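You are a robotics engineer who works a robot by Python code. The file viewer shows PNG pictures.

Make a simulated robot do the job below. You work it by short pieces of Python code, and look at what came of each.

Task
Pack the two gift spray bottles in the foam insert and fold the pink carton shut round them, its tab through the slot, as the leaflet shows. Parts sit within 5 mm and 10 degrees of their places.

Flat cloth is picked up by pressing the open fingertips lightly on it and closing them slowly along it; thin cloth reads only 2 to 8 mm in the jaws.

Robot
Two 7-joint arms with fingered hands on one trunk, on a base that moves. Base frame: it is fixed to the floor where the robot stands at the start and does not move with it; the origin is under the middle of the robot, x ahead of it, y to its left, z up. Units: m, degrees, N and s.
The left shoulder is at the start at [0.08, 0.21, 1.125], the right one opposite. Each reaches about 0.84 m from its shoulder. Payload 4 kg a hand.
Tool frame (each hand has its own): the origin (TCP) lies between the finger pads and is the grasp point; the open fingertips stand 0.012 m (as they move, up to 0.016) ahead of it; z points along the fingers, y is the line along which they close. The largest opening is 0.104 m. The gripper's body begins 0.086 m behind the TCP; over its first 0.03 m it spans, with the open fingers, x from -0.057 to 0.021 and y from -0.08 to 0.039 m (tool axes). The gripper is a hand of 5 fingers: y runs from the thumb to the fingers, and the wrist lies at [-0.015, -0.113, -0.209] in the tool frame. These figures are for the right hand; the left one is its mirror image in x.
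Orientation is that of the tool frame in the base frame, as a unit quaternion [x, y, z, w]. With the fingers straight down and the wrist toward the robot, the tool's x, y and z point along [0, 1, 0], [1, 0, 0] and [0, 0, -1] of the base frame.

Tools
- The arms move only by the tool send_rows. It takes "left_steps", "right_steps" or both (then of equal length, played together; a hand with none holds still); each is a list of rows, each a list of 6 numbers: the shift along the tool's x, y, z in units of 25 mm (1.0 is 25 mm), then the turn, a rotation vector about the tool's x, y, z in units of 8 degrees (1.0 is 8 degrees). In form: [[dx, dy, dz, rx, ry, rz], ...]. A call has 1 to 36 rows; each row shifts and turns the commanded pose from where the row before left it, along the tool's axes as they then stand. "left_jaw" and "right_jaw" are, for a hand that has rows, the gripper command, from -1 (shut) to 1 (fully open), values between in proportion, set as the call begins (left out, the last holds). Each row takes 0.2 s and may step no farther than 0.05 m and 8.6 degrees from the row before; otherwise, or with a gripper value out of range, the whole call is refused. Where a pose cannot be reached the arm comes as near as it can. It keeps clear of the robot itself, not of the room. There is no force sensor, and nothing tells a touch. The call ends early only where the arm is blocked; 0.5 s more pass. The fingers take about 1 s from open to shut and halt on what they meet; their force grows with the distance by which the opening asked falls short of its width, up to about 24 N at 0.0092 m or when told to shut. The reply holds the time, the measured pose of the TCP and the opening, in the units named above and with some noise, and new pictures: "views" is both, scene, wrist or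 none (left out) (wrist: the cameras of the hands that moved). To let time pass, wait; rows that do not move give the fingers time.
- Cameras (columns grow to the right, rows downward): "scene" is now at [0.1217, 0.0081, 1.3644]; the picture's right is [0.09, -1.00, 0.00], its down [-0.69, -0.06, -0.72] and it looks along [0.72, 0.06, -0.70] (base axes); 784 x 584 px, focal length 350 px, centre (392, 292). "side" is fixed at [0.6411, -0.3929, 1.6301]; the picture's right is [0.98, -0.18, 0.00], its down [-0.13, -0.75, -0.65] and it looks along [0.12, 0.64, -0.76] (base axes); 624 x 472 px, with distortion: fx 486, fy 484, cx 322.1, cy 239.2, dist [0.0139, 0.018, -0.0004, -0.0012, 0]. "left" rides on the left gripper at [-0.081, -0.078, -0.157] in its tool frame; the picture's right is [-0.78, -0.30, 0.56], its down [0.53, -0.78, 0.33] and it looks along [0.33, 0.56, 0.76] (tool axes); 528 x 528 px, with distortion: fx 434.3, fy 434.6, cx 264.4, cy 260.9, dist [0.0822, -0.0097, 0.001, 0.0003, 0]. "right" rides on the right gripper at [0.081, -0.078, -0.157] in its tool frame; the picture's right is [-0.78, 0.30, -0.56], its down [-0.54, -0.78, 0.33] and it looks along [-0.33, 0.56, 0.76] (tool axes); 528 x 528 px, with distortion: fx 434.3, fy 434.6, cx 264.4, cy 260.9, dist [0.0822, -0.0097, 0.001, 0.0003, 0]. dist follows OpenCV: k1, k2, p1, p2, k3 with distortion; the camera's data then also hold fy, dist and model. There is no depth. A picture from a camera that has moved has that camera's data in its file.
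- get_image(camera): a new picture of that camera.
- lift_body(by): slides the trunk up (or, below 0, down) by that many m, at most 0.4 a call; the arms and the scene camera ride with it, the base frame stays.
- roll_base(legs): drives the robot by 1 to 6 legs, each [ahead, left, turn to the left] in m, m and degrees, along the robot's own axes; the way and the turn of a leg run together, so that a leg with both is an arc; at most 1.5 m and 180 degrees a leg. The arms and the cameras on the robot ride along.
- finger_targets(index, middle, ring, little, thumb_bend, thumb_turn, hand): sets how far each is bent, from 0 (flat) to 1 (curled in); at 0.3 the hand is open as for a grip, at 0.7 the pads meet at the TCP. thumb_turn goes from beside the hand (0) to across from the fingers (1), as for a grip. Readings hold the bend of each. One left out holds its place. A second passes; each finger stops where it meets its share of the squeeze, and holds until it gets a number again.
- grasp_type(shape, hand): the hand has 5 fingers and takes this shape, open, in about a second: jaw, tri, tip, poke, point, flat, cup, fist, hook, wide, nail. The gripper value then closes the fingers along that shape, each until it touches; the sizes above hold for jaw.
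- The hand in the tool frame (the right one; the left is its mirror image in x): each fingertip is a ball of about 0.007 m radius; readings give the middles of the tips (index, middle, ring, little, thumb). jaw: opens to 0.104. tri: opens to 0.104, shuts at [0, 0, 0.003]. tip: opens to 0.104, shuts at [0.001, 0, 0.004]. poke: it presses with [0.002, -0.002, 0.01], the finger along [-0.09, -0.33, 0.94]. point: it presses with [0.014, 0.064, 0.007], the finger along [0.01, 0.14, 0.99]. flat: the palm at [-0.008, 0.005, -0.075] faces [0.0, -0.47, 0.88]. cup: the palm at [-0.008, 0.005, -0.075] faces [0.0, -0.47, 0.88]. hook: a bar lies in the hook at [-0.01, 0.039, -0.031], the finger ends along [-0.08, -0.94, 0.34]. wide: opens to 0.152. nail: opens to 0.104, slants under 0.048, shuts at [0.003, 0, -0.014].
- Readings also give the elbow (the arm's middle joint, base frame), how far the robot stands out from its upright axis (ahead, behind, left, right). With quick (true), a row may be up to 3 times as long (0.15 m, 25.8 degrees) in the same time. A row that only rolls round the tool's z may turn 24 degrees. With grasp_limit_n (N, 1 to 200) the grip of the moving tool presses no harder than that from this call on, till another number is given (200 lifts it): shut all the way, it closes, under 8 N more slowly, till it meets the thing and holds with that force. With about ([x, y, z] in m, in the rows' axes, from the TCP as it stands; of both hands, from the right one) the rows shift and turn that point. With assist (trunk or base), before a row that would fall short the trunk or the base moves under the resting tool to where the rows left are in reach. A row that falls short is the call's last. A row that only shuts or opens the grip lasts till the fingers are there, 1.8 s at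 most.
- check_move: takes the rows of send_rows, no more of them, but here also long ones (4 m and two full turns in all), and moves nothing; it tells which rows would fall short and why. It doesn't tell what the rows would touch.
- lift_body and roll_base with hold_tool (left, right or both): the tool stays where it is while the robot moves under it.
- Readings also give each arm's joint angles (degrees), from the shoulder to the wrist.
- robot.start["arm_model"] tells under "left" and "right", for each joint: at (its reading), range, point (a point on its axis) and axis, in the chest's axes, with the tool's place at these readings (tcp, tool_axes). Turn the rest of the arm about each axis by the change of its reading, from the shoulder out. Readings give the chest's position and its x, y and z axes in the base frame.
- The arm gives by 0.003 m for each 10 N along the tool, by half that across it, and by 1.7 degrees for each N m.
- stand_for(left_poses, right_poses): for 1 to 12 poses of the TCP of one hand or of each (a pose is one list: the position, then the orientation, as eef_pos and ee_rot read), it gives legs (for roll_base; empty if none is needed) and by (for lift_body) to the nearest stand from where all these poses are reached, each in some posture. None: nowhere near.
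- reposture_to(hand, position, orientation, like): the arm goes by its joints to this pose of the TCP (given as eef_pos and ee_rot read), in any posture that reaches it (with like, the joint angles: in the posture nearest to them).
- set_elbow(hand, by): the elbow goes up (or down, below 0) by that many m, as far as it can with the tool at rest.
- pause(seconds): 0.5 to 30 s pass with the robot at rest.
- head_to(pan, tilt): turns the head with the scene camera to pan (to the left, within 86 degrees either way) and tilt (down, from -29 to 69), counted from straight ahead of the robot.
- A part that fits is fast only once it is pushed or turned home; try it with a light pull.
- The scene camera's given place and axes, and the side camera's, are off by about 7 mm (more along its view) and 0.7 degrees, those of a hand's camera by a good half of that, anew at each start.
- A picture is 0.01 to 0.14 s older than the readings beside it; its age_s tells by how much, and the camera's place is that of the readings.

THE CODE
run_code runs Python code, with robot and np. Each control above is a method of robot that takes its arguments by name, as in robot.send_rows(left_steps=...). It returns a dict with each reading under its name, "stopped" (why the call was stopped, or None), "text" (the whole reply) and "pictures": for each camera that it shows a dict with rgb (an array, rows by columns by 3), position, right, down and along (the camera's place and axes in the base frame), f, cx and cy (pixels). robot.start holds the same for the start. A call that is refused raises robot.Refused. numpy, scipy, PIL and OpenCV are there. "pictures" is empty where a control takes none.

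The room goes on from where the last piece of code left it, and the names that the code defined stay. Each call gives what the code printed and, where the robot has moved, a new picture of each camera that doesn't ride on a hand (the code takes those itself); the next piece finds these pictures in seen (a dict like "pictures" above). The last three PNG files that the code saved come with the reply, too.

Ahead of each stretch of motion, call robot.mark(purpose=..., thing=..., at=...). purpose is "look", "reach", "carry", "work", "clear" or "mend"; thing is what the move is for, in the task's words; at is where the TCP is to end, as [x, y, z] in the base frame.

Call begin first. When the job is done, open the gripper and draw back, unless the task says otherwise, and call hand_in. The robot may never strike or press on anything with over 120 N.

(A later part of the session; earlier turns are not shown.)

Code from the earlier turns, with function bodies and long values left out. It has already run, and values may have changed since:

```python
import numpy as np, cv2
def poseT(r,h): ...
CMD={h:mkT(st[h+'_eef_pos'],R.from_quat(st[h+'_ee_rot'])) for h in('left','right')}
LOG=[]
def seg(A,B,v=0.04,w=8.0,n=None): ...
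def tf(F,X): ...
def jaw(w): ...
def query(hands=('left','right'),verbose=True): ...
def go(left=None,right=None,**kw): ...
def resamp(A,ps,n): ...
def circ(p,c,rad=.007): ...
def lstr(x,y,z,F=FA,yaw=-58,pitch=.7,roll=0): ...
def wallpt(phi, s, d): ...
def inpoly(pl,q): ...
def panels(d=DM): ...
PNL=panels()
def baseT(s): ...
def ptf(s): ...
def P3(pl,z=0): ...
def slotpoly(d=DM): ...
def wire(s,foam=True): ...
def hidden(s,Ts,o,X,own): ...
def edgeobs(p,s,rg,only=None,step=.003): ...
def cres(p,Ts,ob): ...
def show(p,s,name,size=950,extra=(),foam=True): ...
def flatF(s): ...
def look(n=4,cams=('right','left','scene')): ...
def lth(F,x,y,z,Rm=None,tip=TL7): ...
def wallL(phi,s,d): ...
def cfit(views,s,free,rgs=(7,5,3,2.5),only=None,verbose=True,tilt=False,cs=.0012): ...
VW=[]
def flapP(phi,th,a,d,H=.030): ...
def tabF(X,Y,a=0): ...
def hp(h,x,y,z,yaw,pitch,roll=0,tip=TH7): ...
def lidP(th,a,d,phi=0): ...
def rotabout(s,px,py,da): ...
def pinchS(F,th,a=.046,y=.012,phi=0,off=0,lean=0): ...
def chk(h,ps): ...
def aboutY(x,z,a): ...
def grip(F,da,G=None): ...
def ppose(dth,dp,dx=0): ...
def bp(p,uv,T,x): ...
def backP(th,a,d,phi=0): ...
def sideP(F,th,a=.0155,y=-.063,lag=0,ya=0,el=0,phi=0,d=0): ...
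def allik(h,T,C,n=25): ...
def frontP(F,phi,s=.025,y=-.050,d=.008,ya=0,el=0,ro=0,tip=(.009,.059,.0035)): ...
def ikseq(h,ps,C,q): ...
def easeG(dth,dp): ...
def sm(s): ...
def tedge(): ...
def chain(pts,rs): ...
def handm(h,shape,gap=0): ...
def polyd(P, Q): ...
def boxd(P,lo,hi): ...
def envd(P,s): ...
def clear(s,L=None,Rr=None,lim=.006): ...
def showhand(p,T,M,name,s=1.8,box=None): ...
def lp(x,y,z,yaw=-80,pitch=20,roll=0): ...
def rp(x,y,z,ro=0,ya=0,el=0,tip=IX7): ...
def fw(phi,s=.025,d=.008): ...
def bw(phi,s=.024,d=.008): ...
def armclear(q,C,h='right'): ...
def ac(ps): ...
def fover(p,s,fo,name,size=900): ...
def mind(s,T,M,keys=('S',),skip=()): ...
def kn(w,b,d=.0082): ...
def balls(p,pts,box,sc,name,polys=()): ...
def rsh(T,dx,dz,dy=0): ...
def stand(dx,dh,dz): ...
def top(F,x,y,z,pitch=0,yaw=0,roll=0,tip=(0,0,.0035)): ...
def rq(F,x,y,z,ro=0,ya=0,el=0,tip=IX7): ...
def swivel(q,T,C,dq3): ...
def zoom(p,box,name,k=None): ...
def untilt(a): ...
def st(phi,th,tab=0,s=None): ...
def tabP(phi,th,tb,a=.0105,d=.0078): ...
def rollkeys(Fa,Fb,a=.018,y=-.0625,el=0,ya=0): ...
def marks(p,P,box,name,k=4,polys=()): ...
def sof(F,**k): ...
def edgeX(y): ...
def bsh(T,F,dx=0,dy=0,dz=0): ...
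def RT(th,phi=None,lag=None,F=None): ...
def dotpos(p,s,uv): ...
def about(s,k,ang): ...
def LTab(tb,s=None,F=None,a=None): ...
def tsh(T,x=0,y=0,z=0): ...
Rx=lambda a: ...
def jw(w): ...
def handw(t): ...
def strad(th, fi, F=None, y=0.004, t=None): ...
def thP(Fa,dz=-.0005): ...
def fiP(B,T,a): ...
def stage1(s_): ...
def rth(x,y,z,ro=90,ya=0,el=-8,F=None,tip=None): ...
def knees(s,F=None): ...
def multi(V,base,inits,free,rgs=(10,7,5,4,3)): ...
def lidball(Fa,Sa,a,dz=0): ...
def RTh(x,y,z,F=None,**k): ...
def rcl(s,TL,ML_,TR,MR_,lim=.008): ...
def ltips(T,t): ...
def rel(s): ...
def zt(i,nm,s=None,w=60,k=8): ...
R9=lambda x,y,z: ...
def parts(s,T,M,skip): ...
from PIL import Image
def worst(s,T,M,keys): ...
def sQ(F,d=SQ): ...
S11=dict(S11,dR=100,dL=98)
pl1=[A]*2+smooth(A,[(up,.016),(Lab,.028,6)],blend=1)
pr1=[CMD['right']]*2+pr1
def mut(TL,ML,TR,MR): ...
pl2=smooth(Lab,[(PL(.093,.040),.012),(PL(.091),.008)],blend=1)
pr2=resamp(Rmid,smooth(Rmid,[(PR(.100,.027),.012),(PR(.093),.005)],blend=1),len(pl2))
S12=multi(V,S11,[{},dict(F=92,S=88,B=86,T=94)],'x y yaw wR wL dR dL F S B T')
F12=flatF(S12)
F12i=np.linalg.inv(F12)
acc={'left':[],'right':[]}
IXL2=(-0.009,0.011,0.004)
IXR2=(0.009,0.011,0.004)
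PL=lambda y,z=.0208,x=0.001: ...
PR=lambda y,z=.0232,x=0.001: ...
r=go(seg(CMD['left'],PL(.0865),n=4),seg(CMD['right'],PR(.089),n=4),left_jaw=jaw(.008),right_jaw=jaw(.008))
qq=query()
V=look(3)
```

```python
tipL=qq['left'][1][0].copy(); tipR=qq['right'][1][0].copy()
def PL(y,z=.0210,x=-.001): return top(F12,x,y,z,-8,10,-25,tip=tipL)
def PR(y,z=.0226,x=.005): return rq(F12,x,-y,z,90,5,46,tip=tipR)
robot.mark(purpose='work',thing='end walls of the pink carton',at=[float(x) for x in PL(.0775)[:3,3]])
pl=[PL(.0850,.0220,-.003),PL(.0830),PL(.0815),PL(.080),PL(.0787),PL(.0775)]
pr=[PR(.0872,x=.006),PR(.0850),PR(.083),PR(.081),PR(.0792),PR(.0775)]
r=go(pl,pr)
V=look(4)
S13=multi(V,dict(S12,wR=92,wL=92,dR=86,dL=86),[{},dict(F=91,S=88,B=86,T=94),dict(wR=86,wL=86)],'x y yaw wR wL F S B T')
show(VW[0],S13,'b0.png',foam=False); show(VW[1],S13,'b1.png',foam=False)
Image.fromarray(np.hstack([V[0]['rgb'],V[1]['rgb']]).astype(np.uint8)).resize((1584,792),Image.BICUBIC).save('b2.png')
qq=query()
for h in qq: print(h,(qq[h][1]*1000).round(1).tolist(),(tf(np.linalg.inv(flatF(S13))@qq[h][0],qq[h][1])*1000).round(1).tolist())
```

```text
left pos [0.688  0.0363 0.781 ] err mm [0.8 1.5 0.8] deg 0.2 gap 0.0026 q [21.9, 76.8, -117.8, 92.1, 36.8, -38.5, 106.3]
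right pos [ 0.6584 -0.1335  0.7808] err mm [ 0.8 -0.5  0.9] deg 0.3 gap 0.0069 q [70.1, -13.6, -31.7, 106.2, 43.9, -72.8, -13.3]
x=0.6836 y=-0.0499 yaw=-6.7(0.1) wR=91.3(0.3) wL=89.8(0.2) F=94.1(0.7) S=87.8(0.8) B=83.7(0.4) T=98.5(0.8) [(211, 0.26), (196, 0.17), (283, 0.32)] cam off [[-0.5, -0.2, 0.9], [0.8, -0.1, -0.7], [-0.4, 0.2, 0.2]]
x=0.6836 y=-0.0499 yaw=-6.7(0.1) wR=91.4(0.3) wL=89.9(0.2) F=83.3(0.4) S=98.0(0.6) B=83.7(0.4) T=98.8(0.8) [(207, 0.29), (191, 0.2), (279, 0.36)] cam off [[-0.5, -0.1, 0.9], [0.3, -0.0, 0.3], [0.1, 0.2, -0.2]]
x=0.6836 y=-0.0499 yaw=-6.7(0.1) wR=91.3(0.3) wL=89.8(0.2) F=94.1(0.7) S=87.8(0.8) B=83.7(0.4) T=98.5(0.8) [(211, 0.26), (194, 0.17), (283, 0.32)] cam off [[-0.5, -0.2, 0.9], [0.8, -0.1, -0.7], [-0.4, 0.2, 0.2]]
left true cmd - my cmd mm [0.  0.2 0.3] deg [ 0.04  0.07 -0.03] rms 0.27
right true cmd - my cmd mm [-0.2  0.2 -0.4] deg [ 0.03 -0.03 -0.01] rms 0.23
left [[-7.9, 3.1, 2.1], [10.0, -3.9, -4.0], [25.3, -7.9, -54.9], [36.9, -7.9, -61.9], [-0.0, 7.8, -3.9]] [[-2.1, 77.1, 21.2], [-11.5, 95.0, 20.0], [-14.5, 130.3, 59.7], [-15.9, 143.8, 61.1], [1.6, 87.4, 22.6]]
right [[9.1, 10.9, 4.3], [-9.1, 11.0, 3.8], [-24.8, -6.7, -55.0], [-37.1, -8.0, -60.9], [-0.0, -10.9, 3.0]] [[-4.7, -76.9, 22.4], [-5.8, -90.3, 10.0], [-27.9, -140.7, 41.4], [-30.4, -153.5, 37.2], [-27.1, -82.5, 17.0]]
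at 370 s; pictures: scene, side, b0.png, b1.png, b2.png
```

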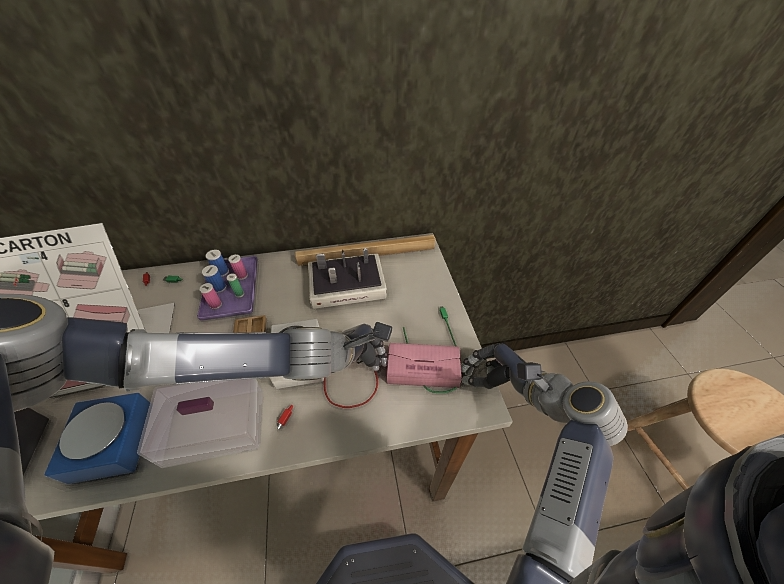

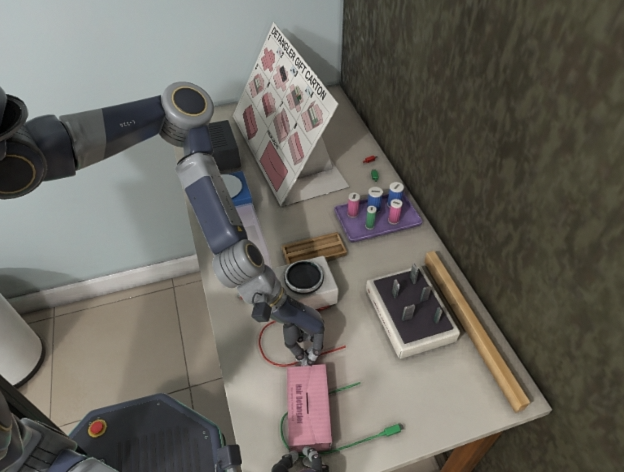

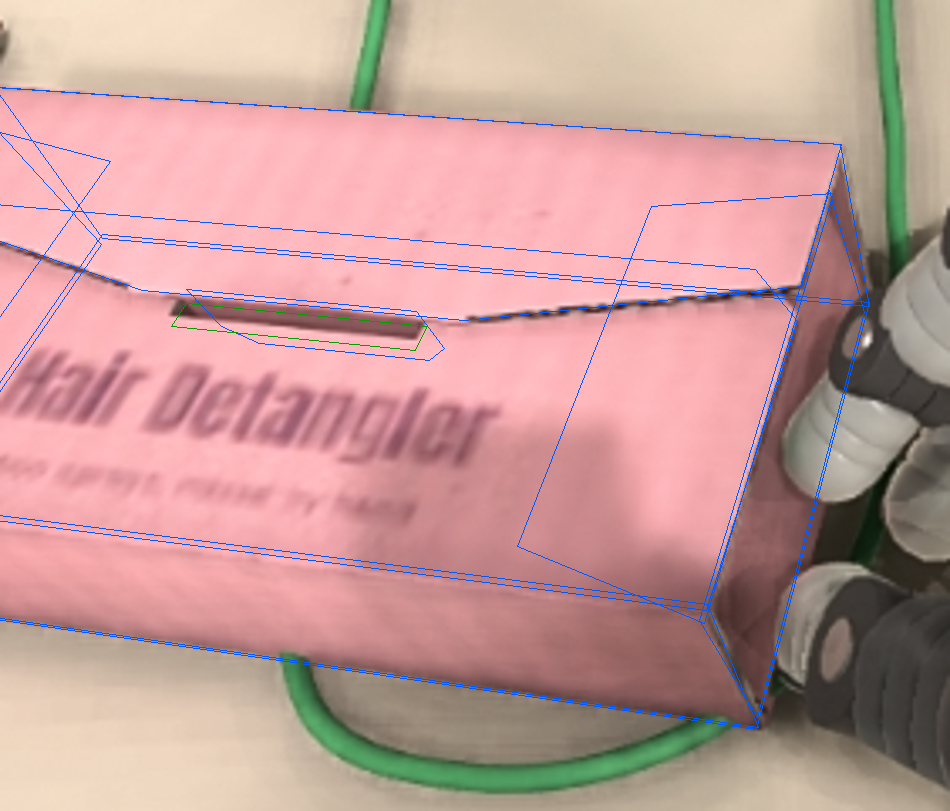

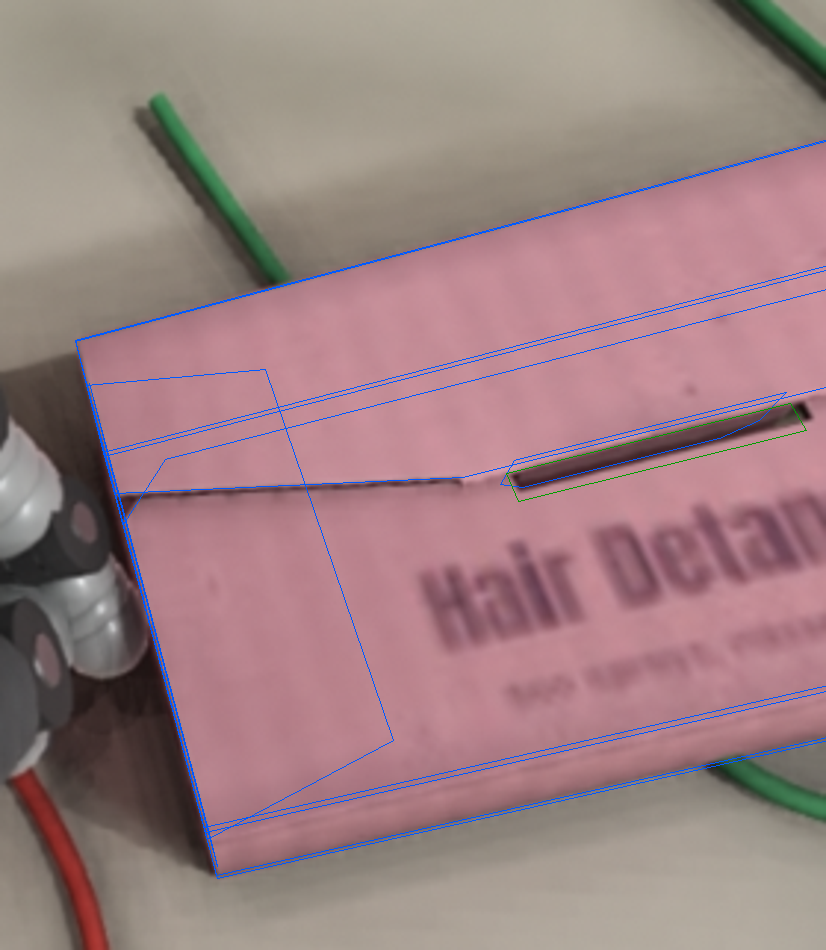

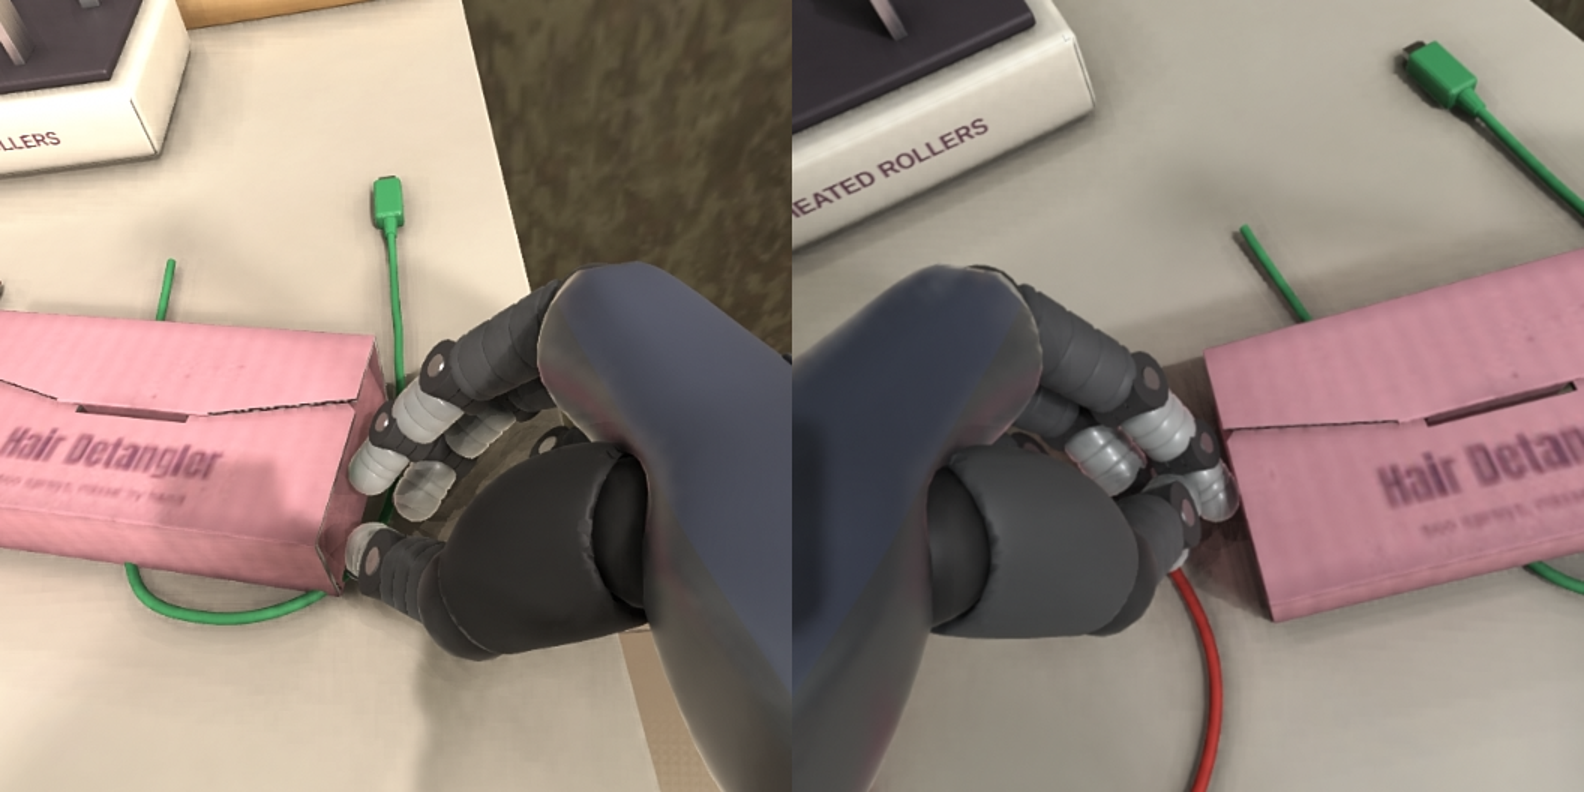

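```python
pl=[PL(.0766,.0207),PL(.0758,.0204),PL(.0751,.0202)]
pr=[PR(.0767,.0225),PR(.0759,.0224),PR(.0753,.0223)]
r=go(pl,pr)
robot.pause(seconds=2)
V=look(4)
S14=multi(V,dict(S13,wR=97,wL=96,dR=83,dL=83),[{},dict(F=91,S=88,B=86,T=94),dict(wR=92,wL=91)],'x y yaw wR wL F S B T')
show(VW[0],S14,'b0.png',foam=False); show(VW[1],S14,'b1.png',foam=False)
Image.fromarray(np.hstack([V[0]['rgb'],V[1]['rgb']]).astype(np.uint8)).resize((1584,792),Image.BICUBIC).save('b2.png')
qq=query()
for h in qq: print(h,(qq[h][1]*1000).round(1).tolist(),(tf(np.linalg.inv(flatF(S14))@qq[h][0],qq[h][1])*1000).round(1).tolist())
```

```text
left pos [0.6884 0.0358 0.7807] err mm [1.5 3.4 1.3] deg 0.4 gap 0.0027 q [21.7, 76.6, -117.7, 92.0, 36.6, -38.9, 106.3]
right pos [ 0.6583 -0.1337  0.7809] err mm [ 0.4 -2.8  1.3] deg 0.6 gap 0.0067 q [70.0, -13.8, -31.6, 106.4, 43.6, -72.6, -13.2]
x=0.6841 y=-0.0498 yaw=-6.6(0.1) wR=91.4(0.3) wL=89.9(0.2) F=93.7(0.7) S=87.9(1.0) B=83.9(0.4) T=98.3(0.8) [(213, 0.31), (163, 0.16), (283, 0.33)] cam off [[-0.5, -0.7, 1.0], [0.7, -0.1, -0.3], [-0.2, 0.8, 0.1]]
x=0.6841 y=-0.0498 yaw=-6.6(0.1) wR=91.4(0.3) wL=89.9(0.2) F=93.7(0.7) S=87.9(1.0) B=83.9(0.4) T=98.3(0.7) [(213, 0.31), (162, 0.16), (283, 0.33)] cam off [[-0.5, -0.7, 1.0], [0.7, -0.1, -0.3], [-0.1, 0.8, 0.1]]
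x=0.6841 y=-0.0498 yaw=-6.6(0.1) wR=91.4(0.3) wL=89.9(0.2) F=93.7(0.7) S=87.9(1.0) B=83.9(0.4) T=98.3(0.7) [(213, 0.31), (161, 0.16), (283, 0.33)] cam off [[-0.5, -0.7, 1.0], [0.7, -0.1, -0.3], [-0.1, 0.8, 0.1]]
left true cmd - my cmd mm [-0.   0.2  0.3] deg [ 0.09  0.03 -0.02] rms 0.24
right true cmd - my cmd mm [-0.3  0.1 -0.3] deg [ 0.02 -0.04 -0.  ] rms 0.27
left [[-7.9, 3.2, 1.0], [10.0, -4.0, -4.0], [24.9, -8.1, -55.2], [36.9, -7.8, -61.9], [-0.0, 8.0, -3.9]] [[-2.5, 75.1, 21.4], [-12.0, 92.4, 19.3], [-15.0, 127.6, 59.4], [-16.1, 141.3, 60.3], [1.4, 84.8, 21.8]]
right [[9.0, 11.2, 4.1], [-9.0, 10.9, 4.0], [-25.3, -6.9, -54.8], [-37.2, -8.1, -60.9], [-0.1, -11.9, 2.9]] [[-5.1, -75.1, 22.2], [-6.5, -88.1, 9.7], [-29.0, -138.8, 40.8], [-31.2, -151.6, 36.9], [-28.8, -80.4, 16.7]]
at 373 s; pictures: scene, side, b0.png, b1.png, b2.png
```

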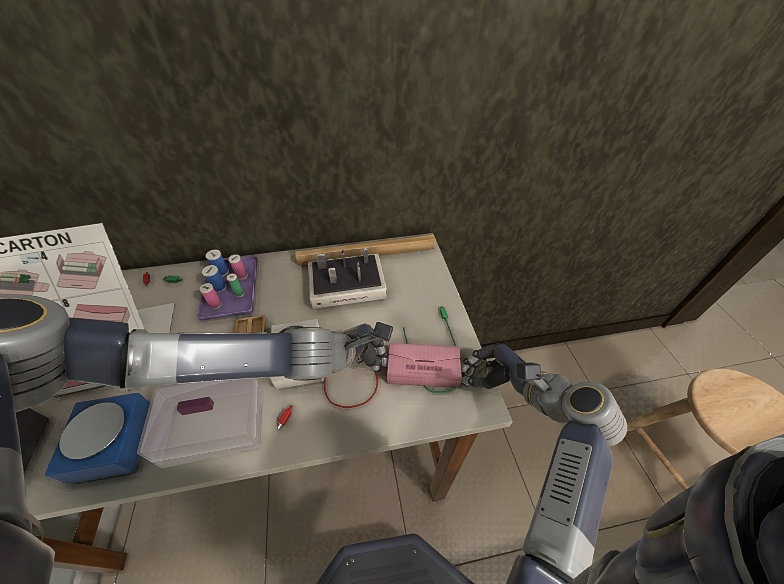

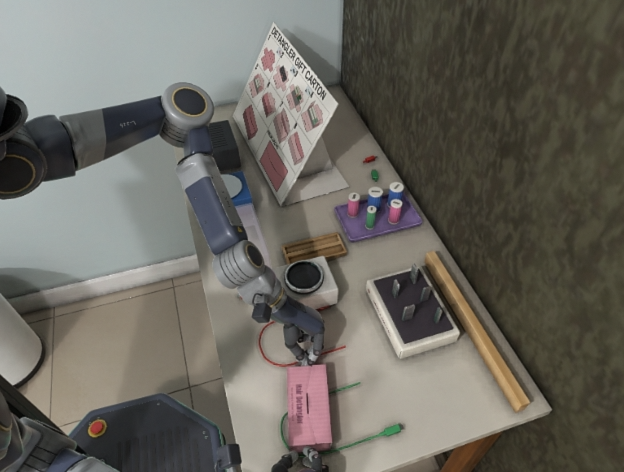

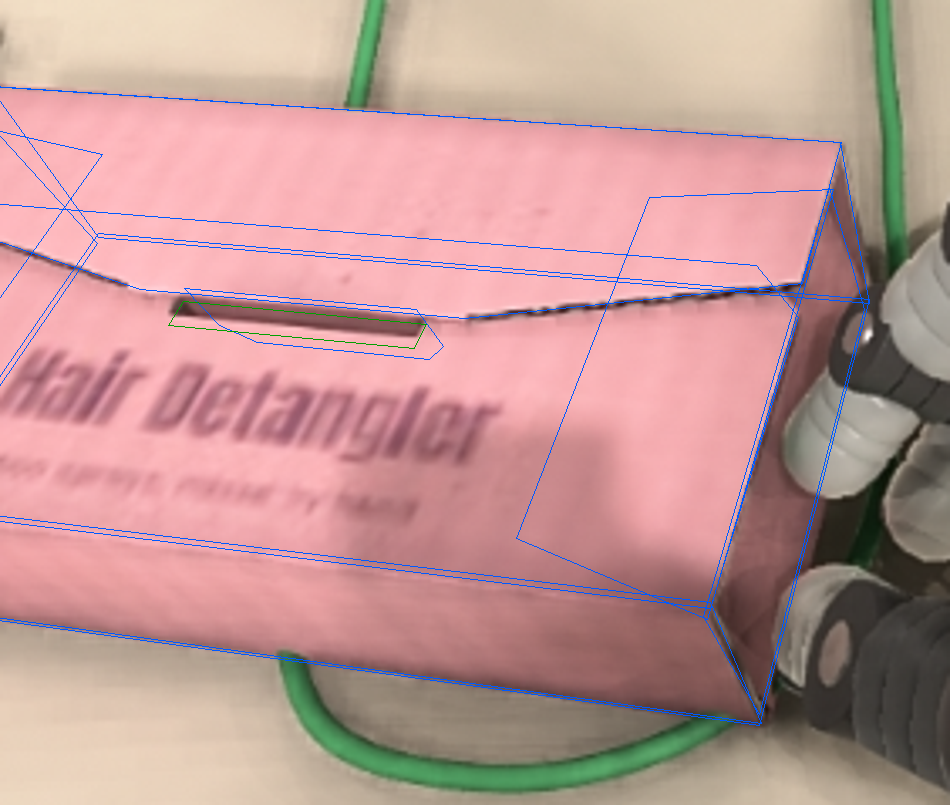

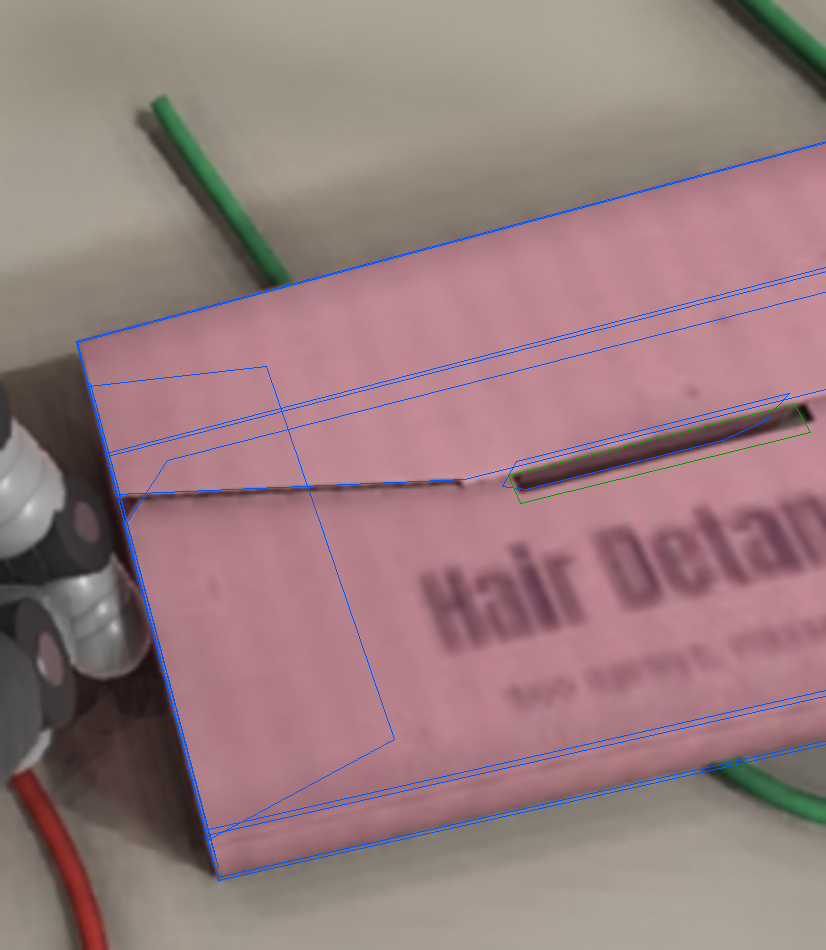

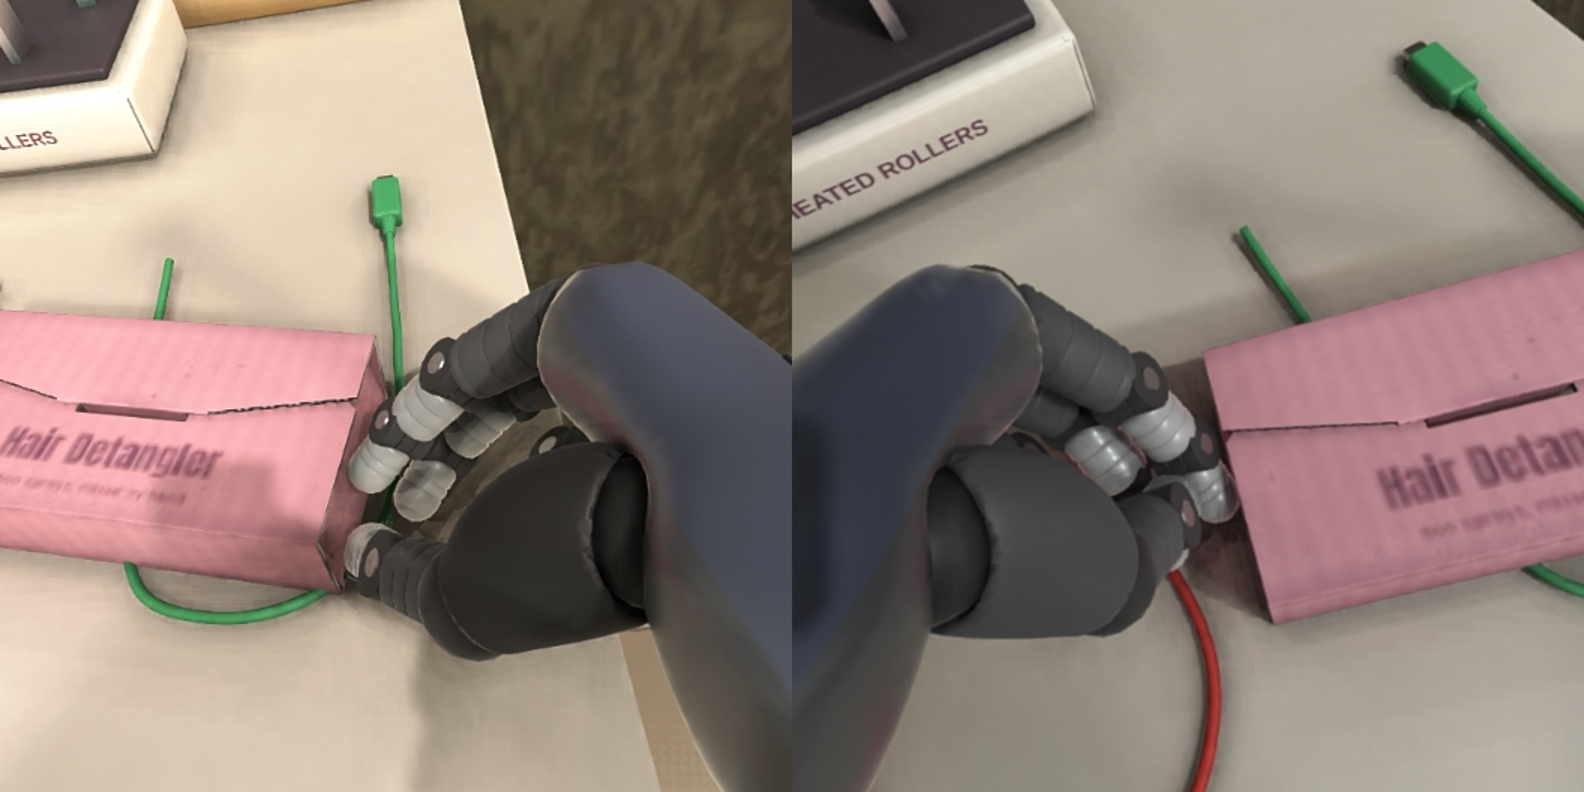

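```python
V=look(8,('right','left'))
zoom(V[0],(185,215,275,410),'z0.png',5.5)
zoom(V[1],(255,225,345,425),'z1.png',5.5)
for k in PNL: print(k,[np.round(np.array(x)*1000,1).tolist() if isinstance(x,(list,tuple,np.ndarray)) else x for x in PNL[k]])
```

```text
base [None, None, None, [[-35.2, -71.3], [35.2, -71.3], [35.2, 71.3], [-35.2, 71.3]]]
wR ['base', [0.0, -71.3], [-1000, 0], [[-33.5, -71.3], [-33.5, -101.3], [33.5, -101.3], [33.5, -71.3]]]
dR ['wR', [0.0, -101.3], [-1000, 0], [[-33.5, -101.3], [-27.5, -127.3], [27.5, -127.3], [33.5, -101.3]]]
wL ['base', [0.0, 71.3], [1000, 0], [[33.5, 71.3], [33.5, 101.3], [-33.5, 101.3], [-33.5, 71.3]]]
dL ['wL', [0.0, 101.3], [1000, 0], [[33.5, 101.3], [27.5, 127.3], [-27.5, 127.3], [-33.5, 101.3]]]
F ['base', [-35.2, 0.0], [0, 1000], [[-35.2, 71.3], [-67.6, 71.3], [-67.6, -71.3], [-35.2, -71.3]]]
S ['F', [-67.6, 0.0], [0, 1000], [[-67.6, 71.3], [-110.5, 71.3], [-118.8, 63.0], [-118.8, -63.0], [-110.5, -71.3], [-67.6, -71.3]]]
B ['base', [35.2, 0.0], [0, -1000], [[35.2, -71.3], [69.7, -71.3], [69.7, 71.3], [35.2, 71.3]]]
T ['B', [69.7, 0.0], [0, -1000], [[69.7, -71.3], [94.9, -71.3], [105.3, -25.2], [105.3, 25.2], [94.9, 71.3], [69.7, 71.3]]]
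tab ['T', [105.3, 0.0], [0, -1000], [[105.3, -18.0], [115.0, -18.0], [119.0, -14.0], [119.0, 14.0], [115.0, 18.0], [105.3, 18.0]]]
at 373 s; pictures: z0.png, z1.png
```

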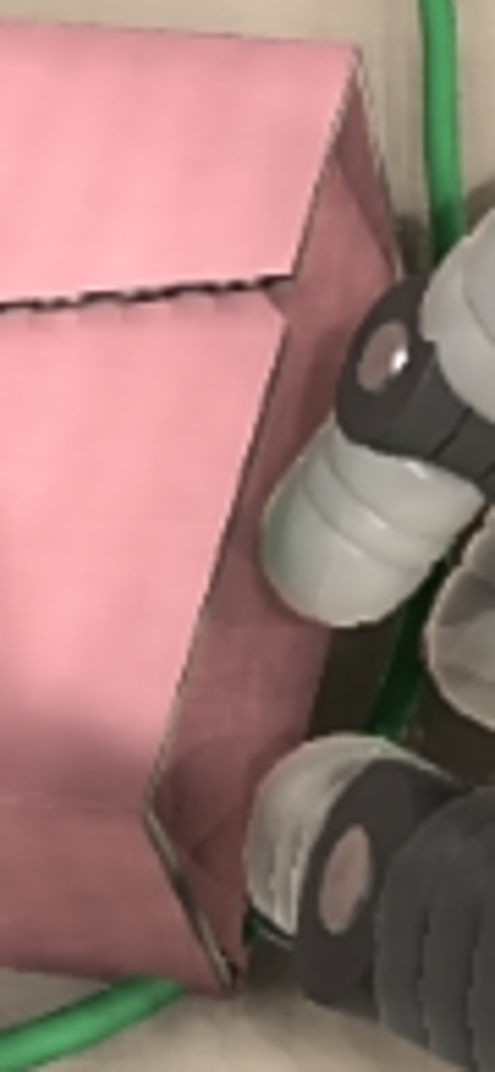

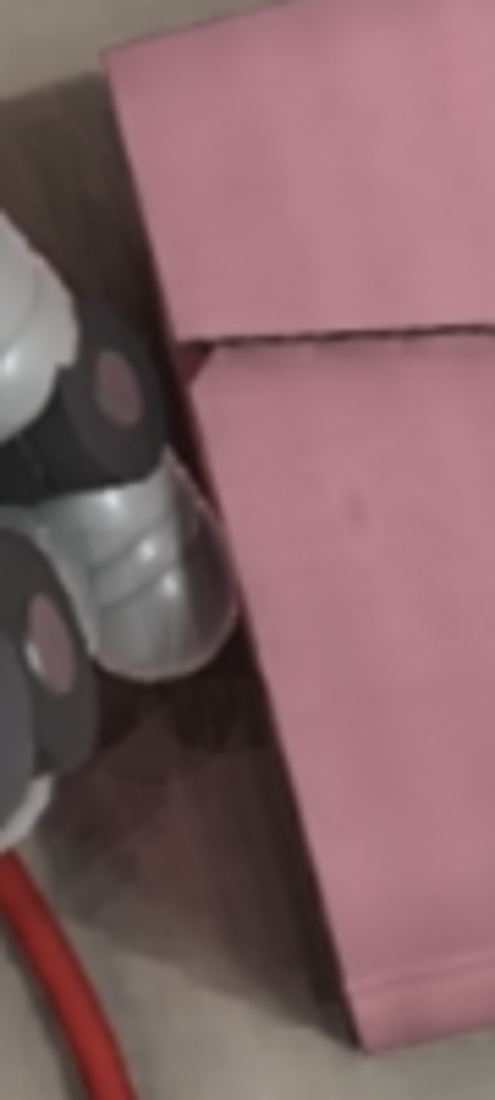

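```python
robot.pause(seconds=2)
robot.mark(purpose='clear',thing='end walls of the pink carton',at=[float(x) for x in PL(.087)[:3,3]])
pl=[PL(.0770,.0207),PL(.0790),PL(.0815),PL(.084),PL(.087)]
pr=[PR(.0770),PR(.0790),PR(.0815),PR(.0845),PR(.088)]
r=go(pl,pr)
V=look(4)
S15=multi(V,dict(S14,wR=85,wL=85,dR=90,dL=90),[{},dict(wR=76,wL=79),dict(wR=90,wL=90)],'x y yaw wR wL F S B T')
show(VW[0],S15,'b0.png',foam=False); show(VW[1],S15,'b1.png',foam=False)
Image.fromarray(np.hstack([V[0]['rgb'],V[1]['rgb']]).astype(np.uint8)).resize((1584,792),Image.BICUBIC).save('b2.png')
```

```text
left pos [0.6885 0.0454 0.7799] err mm [ 0.2  1.1 -0.3] deg 0.2 gap 0.0027 q [23.6, 76.9, -118.2, 92.7, 36.9, -37.7, 105.3]
right pos [ 0.6562 -0.1428  0.7803] err mm [-0.2  0.7  0.4] deg 0.3 gap 0.0078 q [70.5, -12.6, -30.5, 105.7, 45.0, -74.1, -14.1]
x=0.6844 y=-0.0496 yaw=-5.8(0.1) wR=92.1(0.3) wL=90.4(0.2) F=92.9(0.5) S=87.2(0.8) B=83.4(0.4) T=99.0(0.8) [(211, 0.25), (183, 0.22), (284, 0.26)] cam off [[-0.3, -0.6, 0.4], [0.5, 0.3, -1.0], [-0.2, 0.3, 0.1]]
x=0.6844 y=-0.0496 yaw=-5.8(0.1) wR=92.0(0.3) wL=90.4(0.2) F=92.9(0.5) S=87.2(0.8) B=83.5(0.4) T=98.9(0.8) [(210, 0.25), (183, 0.21), (285, 0.26)] cam off [[-0.3, -0.6, 0.3], [0.5, 0.3, -1.0], [-0.2, 0.3, 0.1]]
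x=0.6844 y=-0.0496 yaw=-5.8(0.1) wR=92.1(0.3) wL=90.4(0.2) F=93.0(0.5) S=87.1(0.8) B=83.4(0.4) T=99.0(0.8) [(211, 0.25), (183, 0.22), (285, 0.26)] cam off [[-0.3, -0.6, 0.3], [0.5, 0.3, -1.0], [-0.2, 0.3, 0.1]]
at 377 s; pictures: scene, side, b0.png, b1.png, b2.png
```

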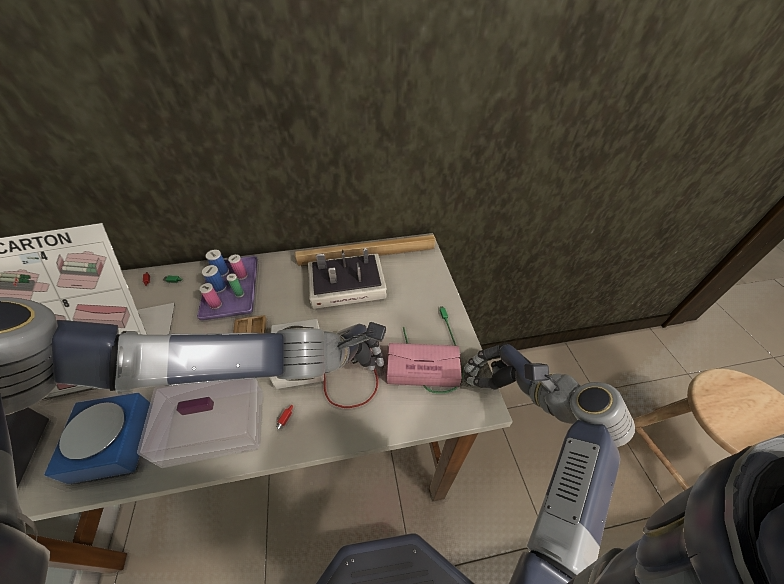

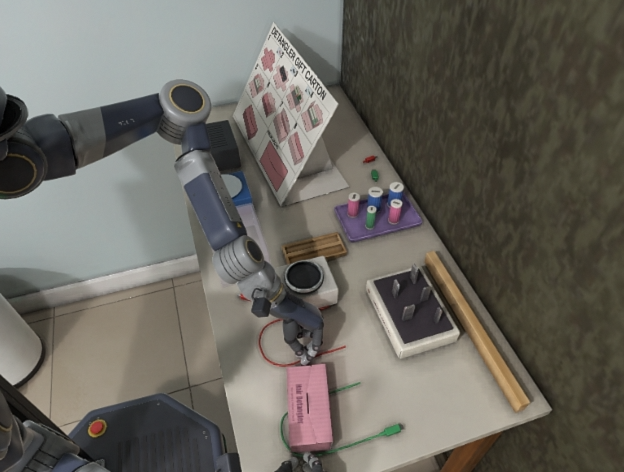

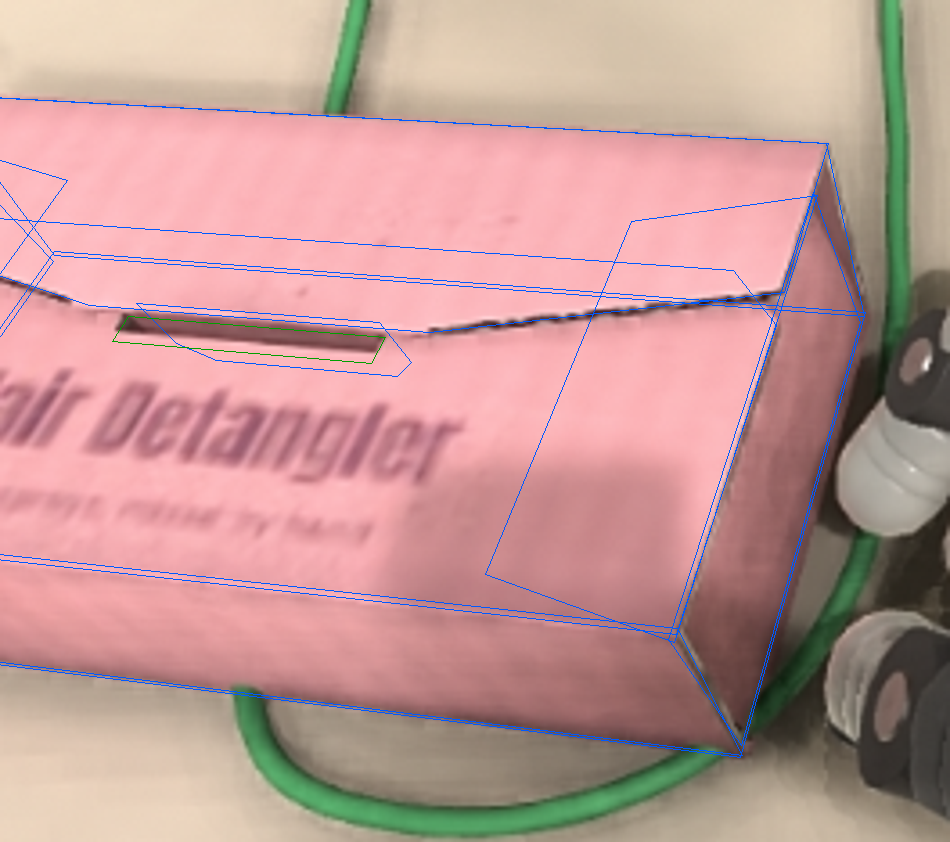

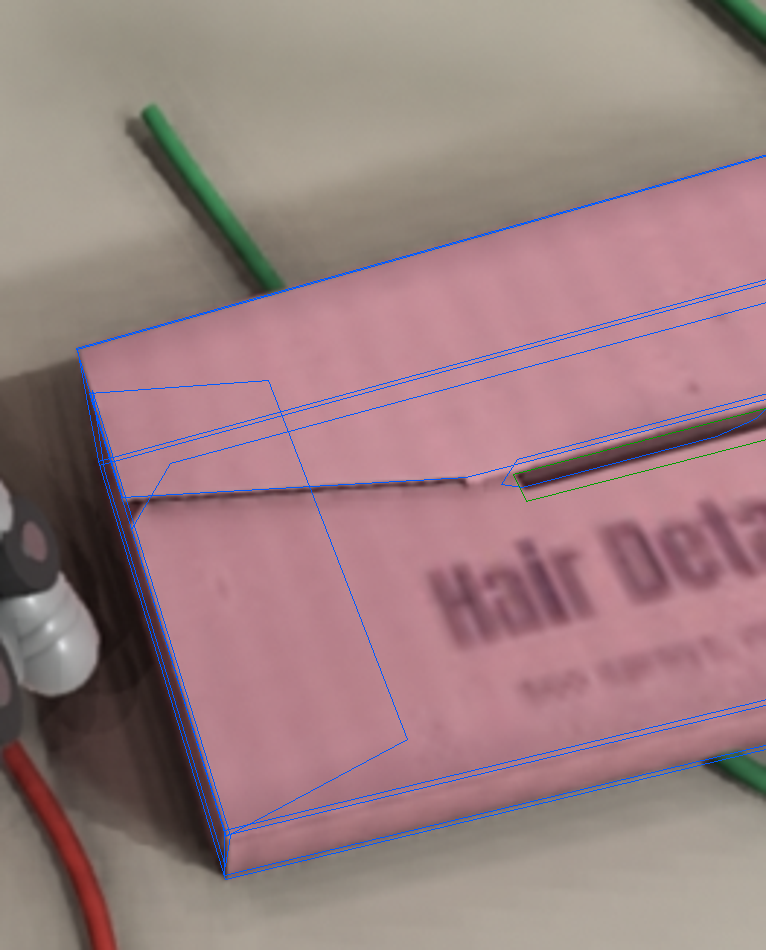

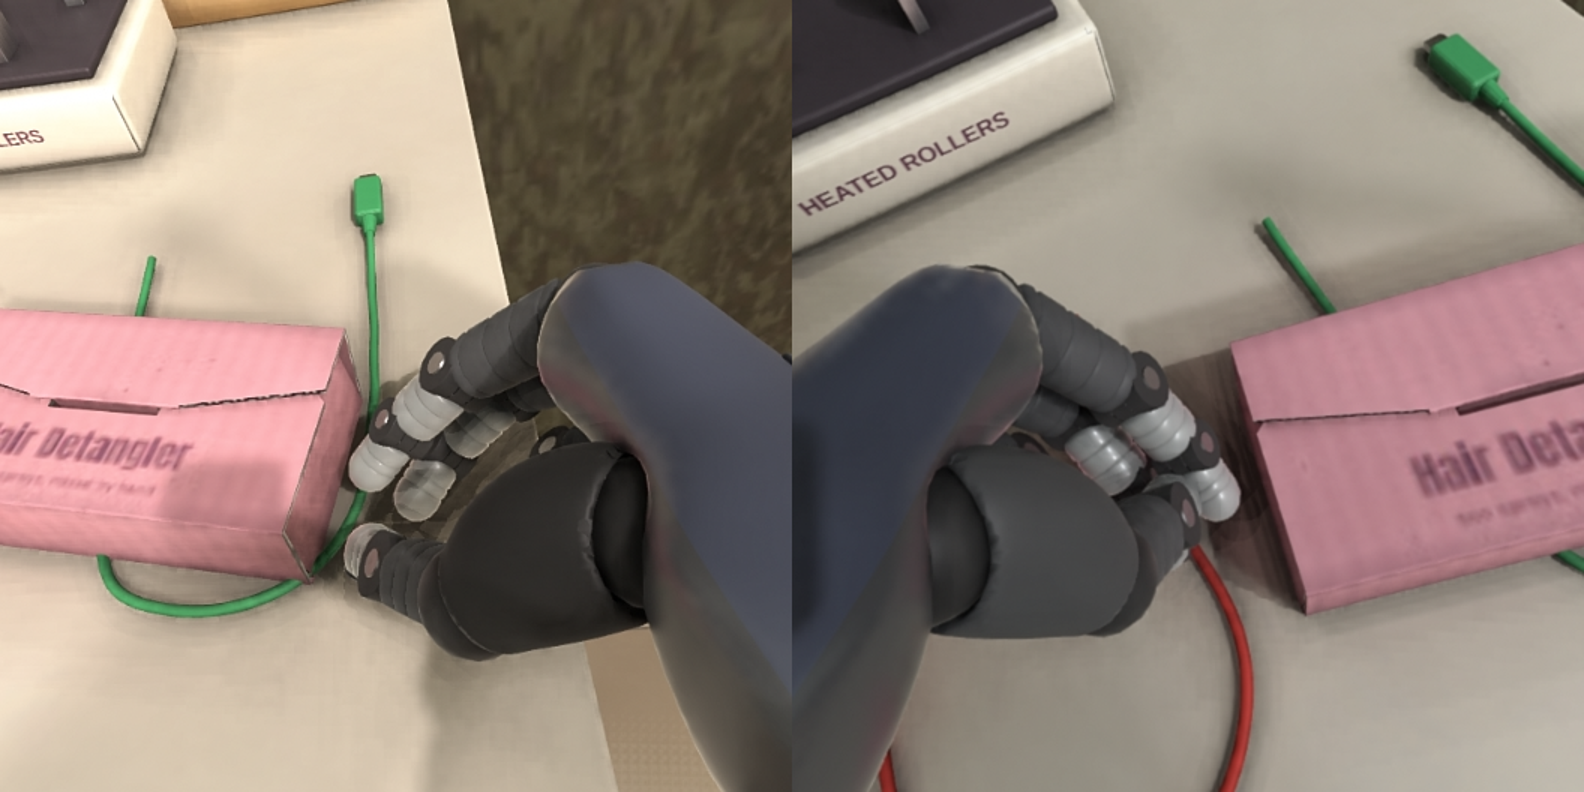

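```python
import cv2
V0=look(10,('right','left'))
robot.pause(seconds=8)
V1=look(10)
outs=[]
for i,box in((0,(0,195,270,420)),(1,(270,140,528,430))):
    a=V0[i]['rgb'].astype(np.float32); b=V1[i]['rgb'].astype(np.float32)
    ga=cv2.cvtColor(a,cv2.COLOR_RGB2GRAY); gb=cv2.cvtColor(b,cv2.COLOR_RGB2GRAY); gb*=ga.mean()/gb.mean()
    m=np.zeros(ga.shape,np.uint8); m[box[1]:box[3],box[0]:box[2]]=1
    cc,W=cv2.findTransformECC(ga,gb,np.eye(2,3,dtype=np.float32),cv2.MOTION_EUCLIDEAN,(3,100,1e-6),m,3)
    print(i,cc,W.round(3).tolist())
    gw=cv2.warpAffine(gb,W,ga.shape[::-1],flags=cv2.INTER_LINEAR|cv2.WARP_INVERSE_MAP)
    d=np.clip(128+(gw-ga)*4,0,255)[box[1]:box[3],box[0]:box[2]]
    outs.append(cv2.resize(d,None,fx=3,fy=3,interpolation=cv2.INTER_CUBIC))
H=max(o.shape[0] for o in outs)
Image.fromarray(np.clip(np.hstack([np.pad(o,((0,H-o.shape[0]),(0,0))) for o in outs]),0,255).astype(np.uint8)).save('d.png')
S16=multi(V1,S15,[{}],'x y yaw wR wL F S B T',rgs=(5,4,3,2.5))
zoom(V1[0],(0,195,270,420),'z0.png',4.2); zoom(V1[1],(270,140,528,430),'z1.png',3.6)
```

```text
0 0.9991085594826233 [[1.0, -0.0, 0.23100000619888306], [0.0, 1.0, 0.023000000044703484]]
1 0.9991426234546761 [[1.0, 0.0010000000474974513, -0.8009999990463257], [-0.0010000000474974513, 1.0, 0.17000000178813934]]
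x=0.6844 y=-0.0496 yaw=-5.8(0.1) wR=92.1(0.3) wL=90.4(0.2) F=92.9(0.5) S=87.0(0.8) B=83.4(0.4) T=99.1(0.8) [(209, 0.24), (181, 0.19), (283, 0.24)] cam off [[-0.2, -0.6, 0.4], [0.5, 0.2, -0.9], [-0.2, 0.3, 0.1]]
at 385 s; pictures: scene, side, d.png, z0.png, z1.png
```

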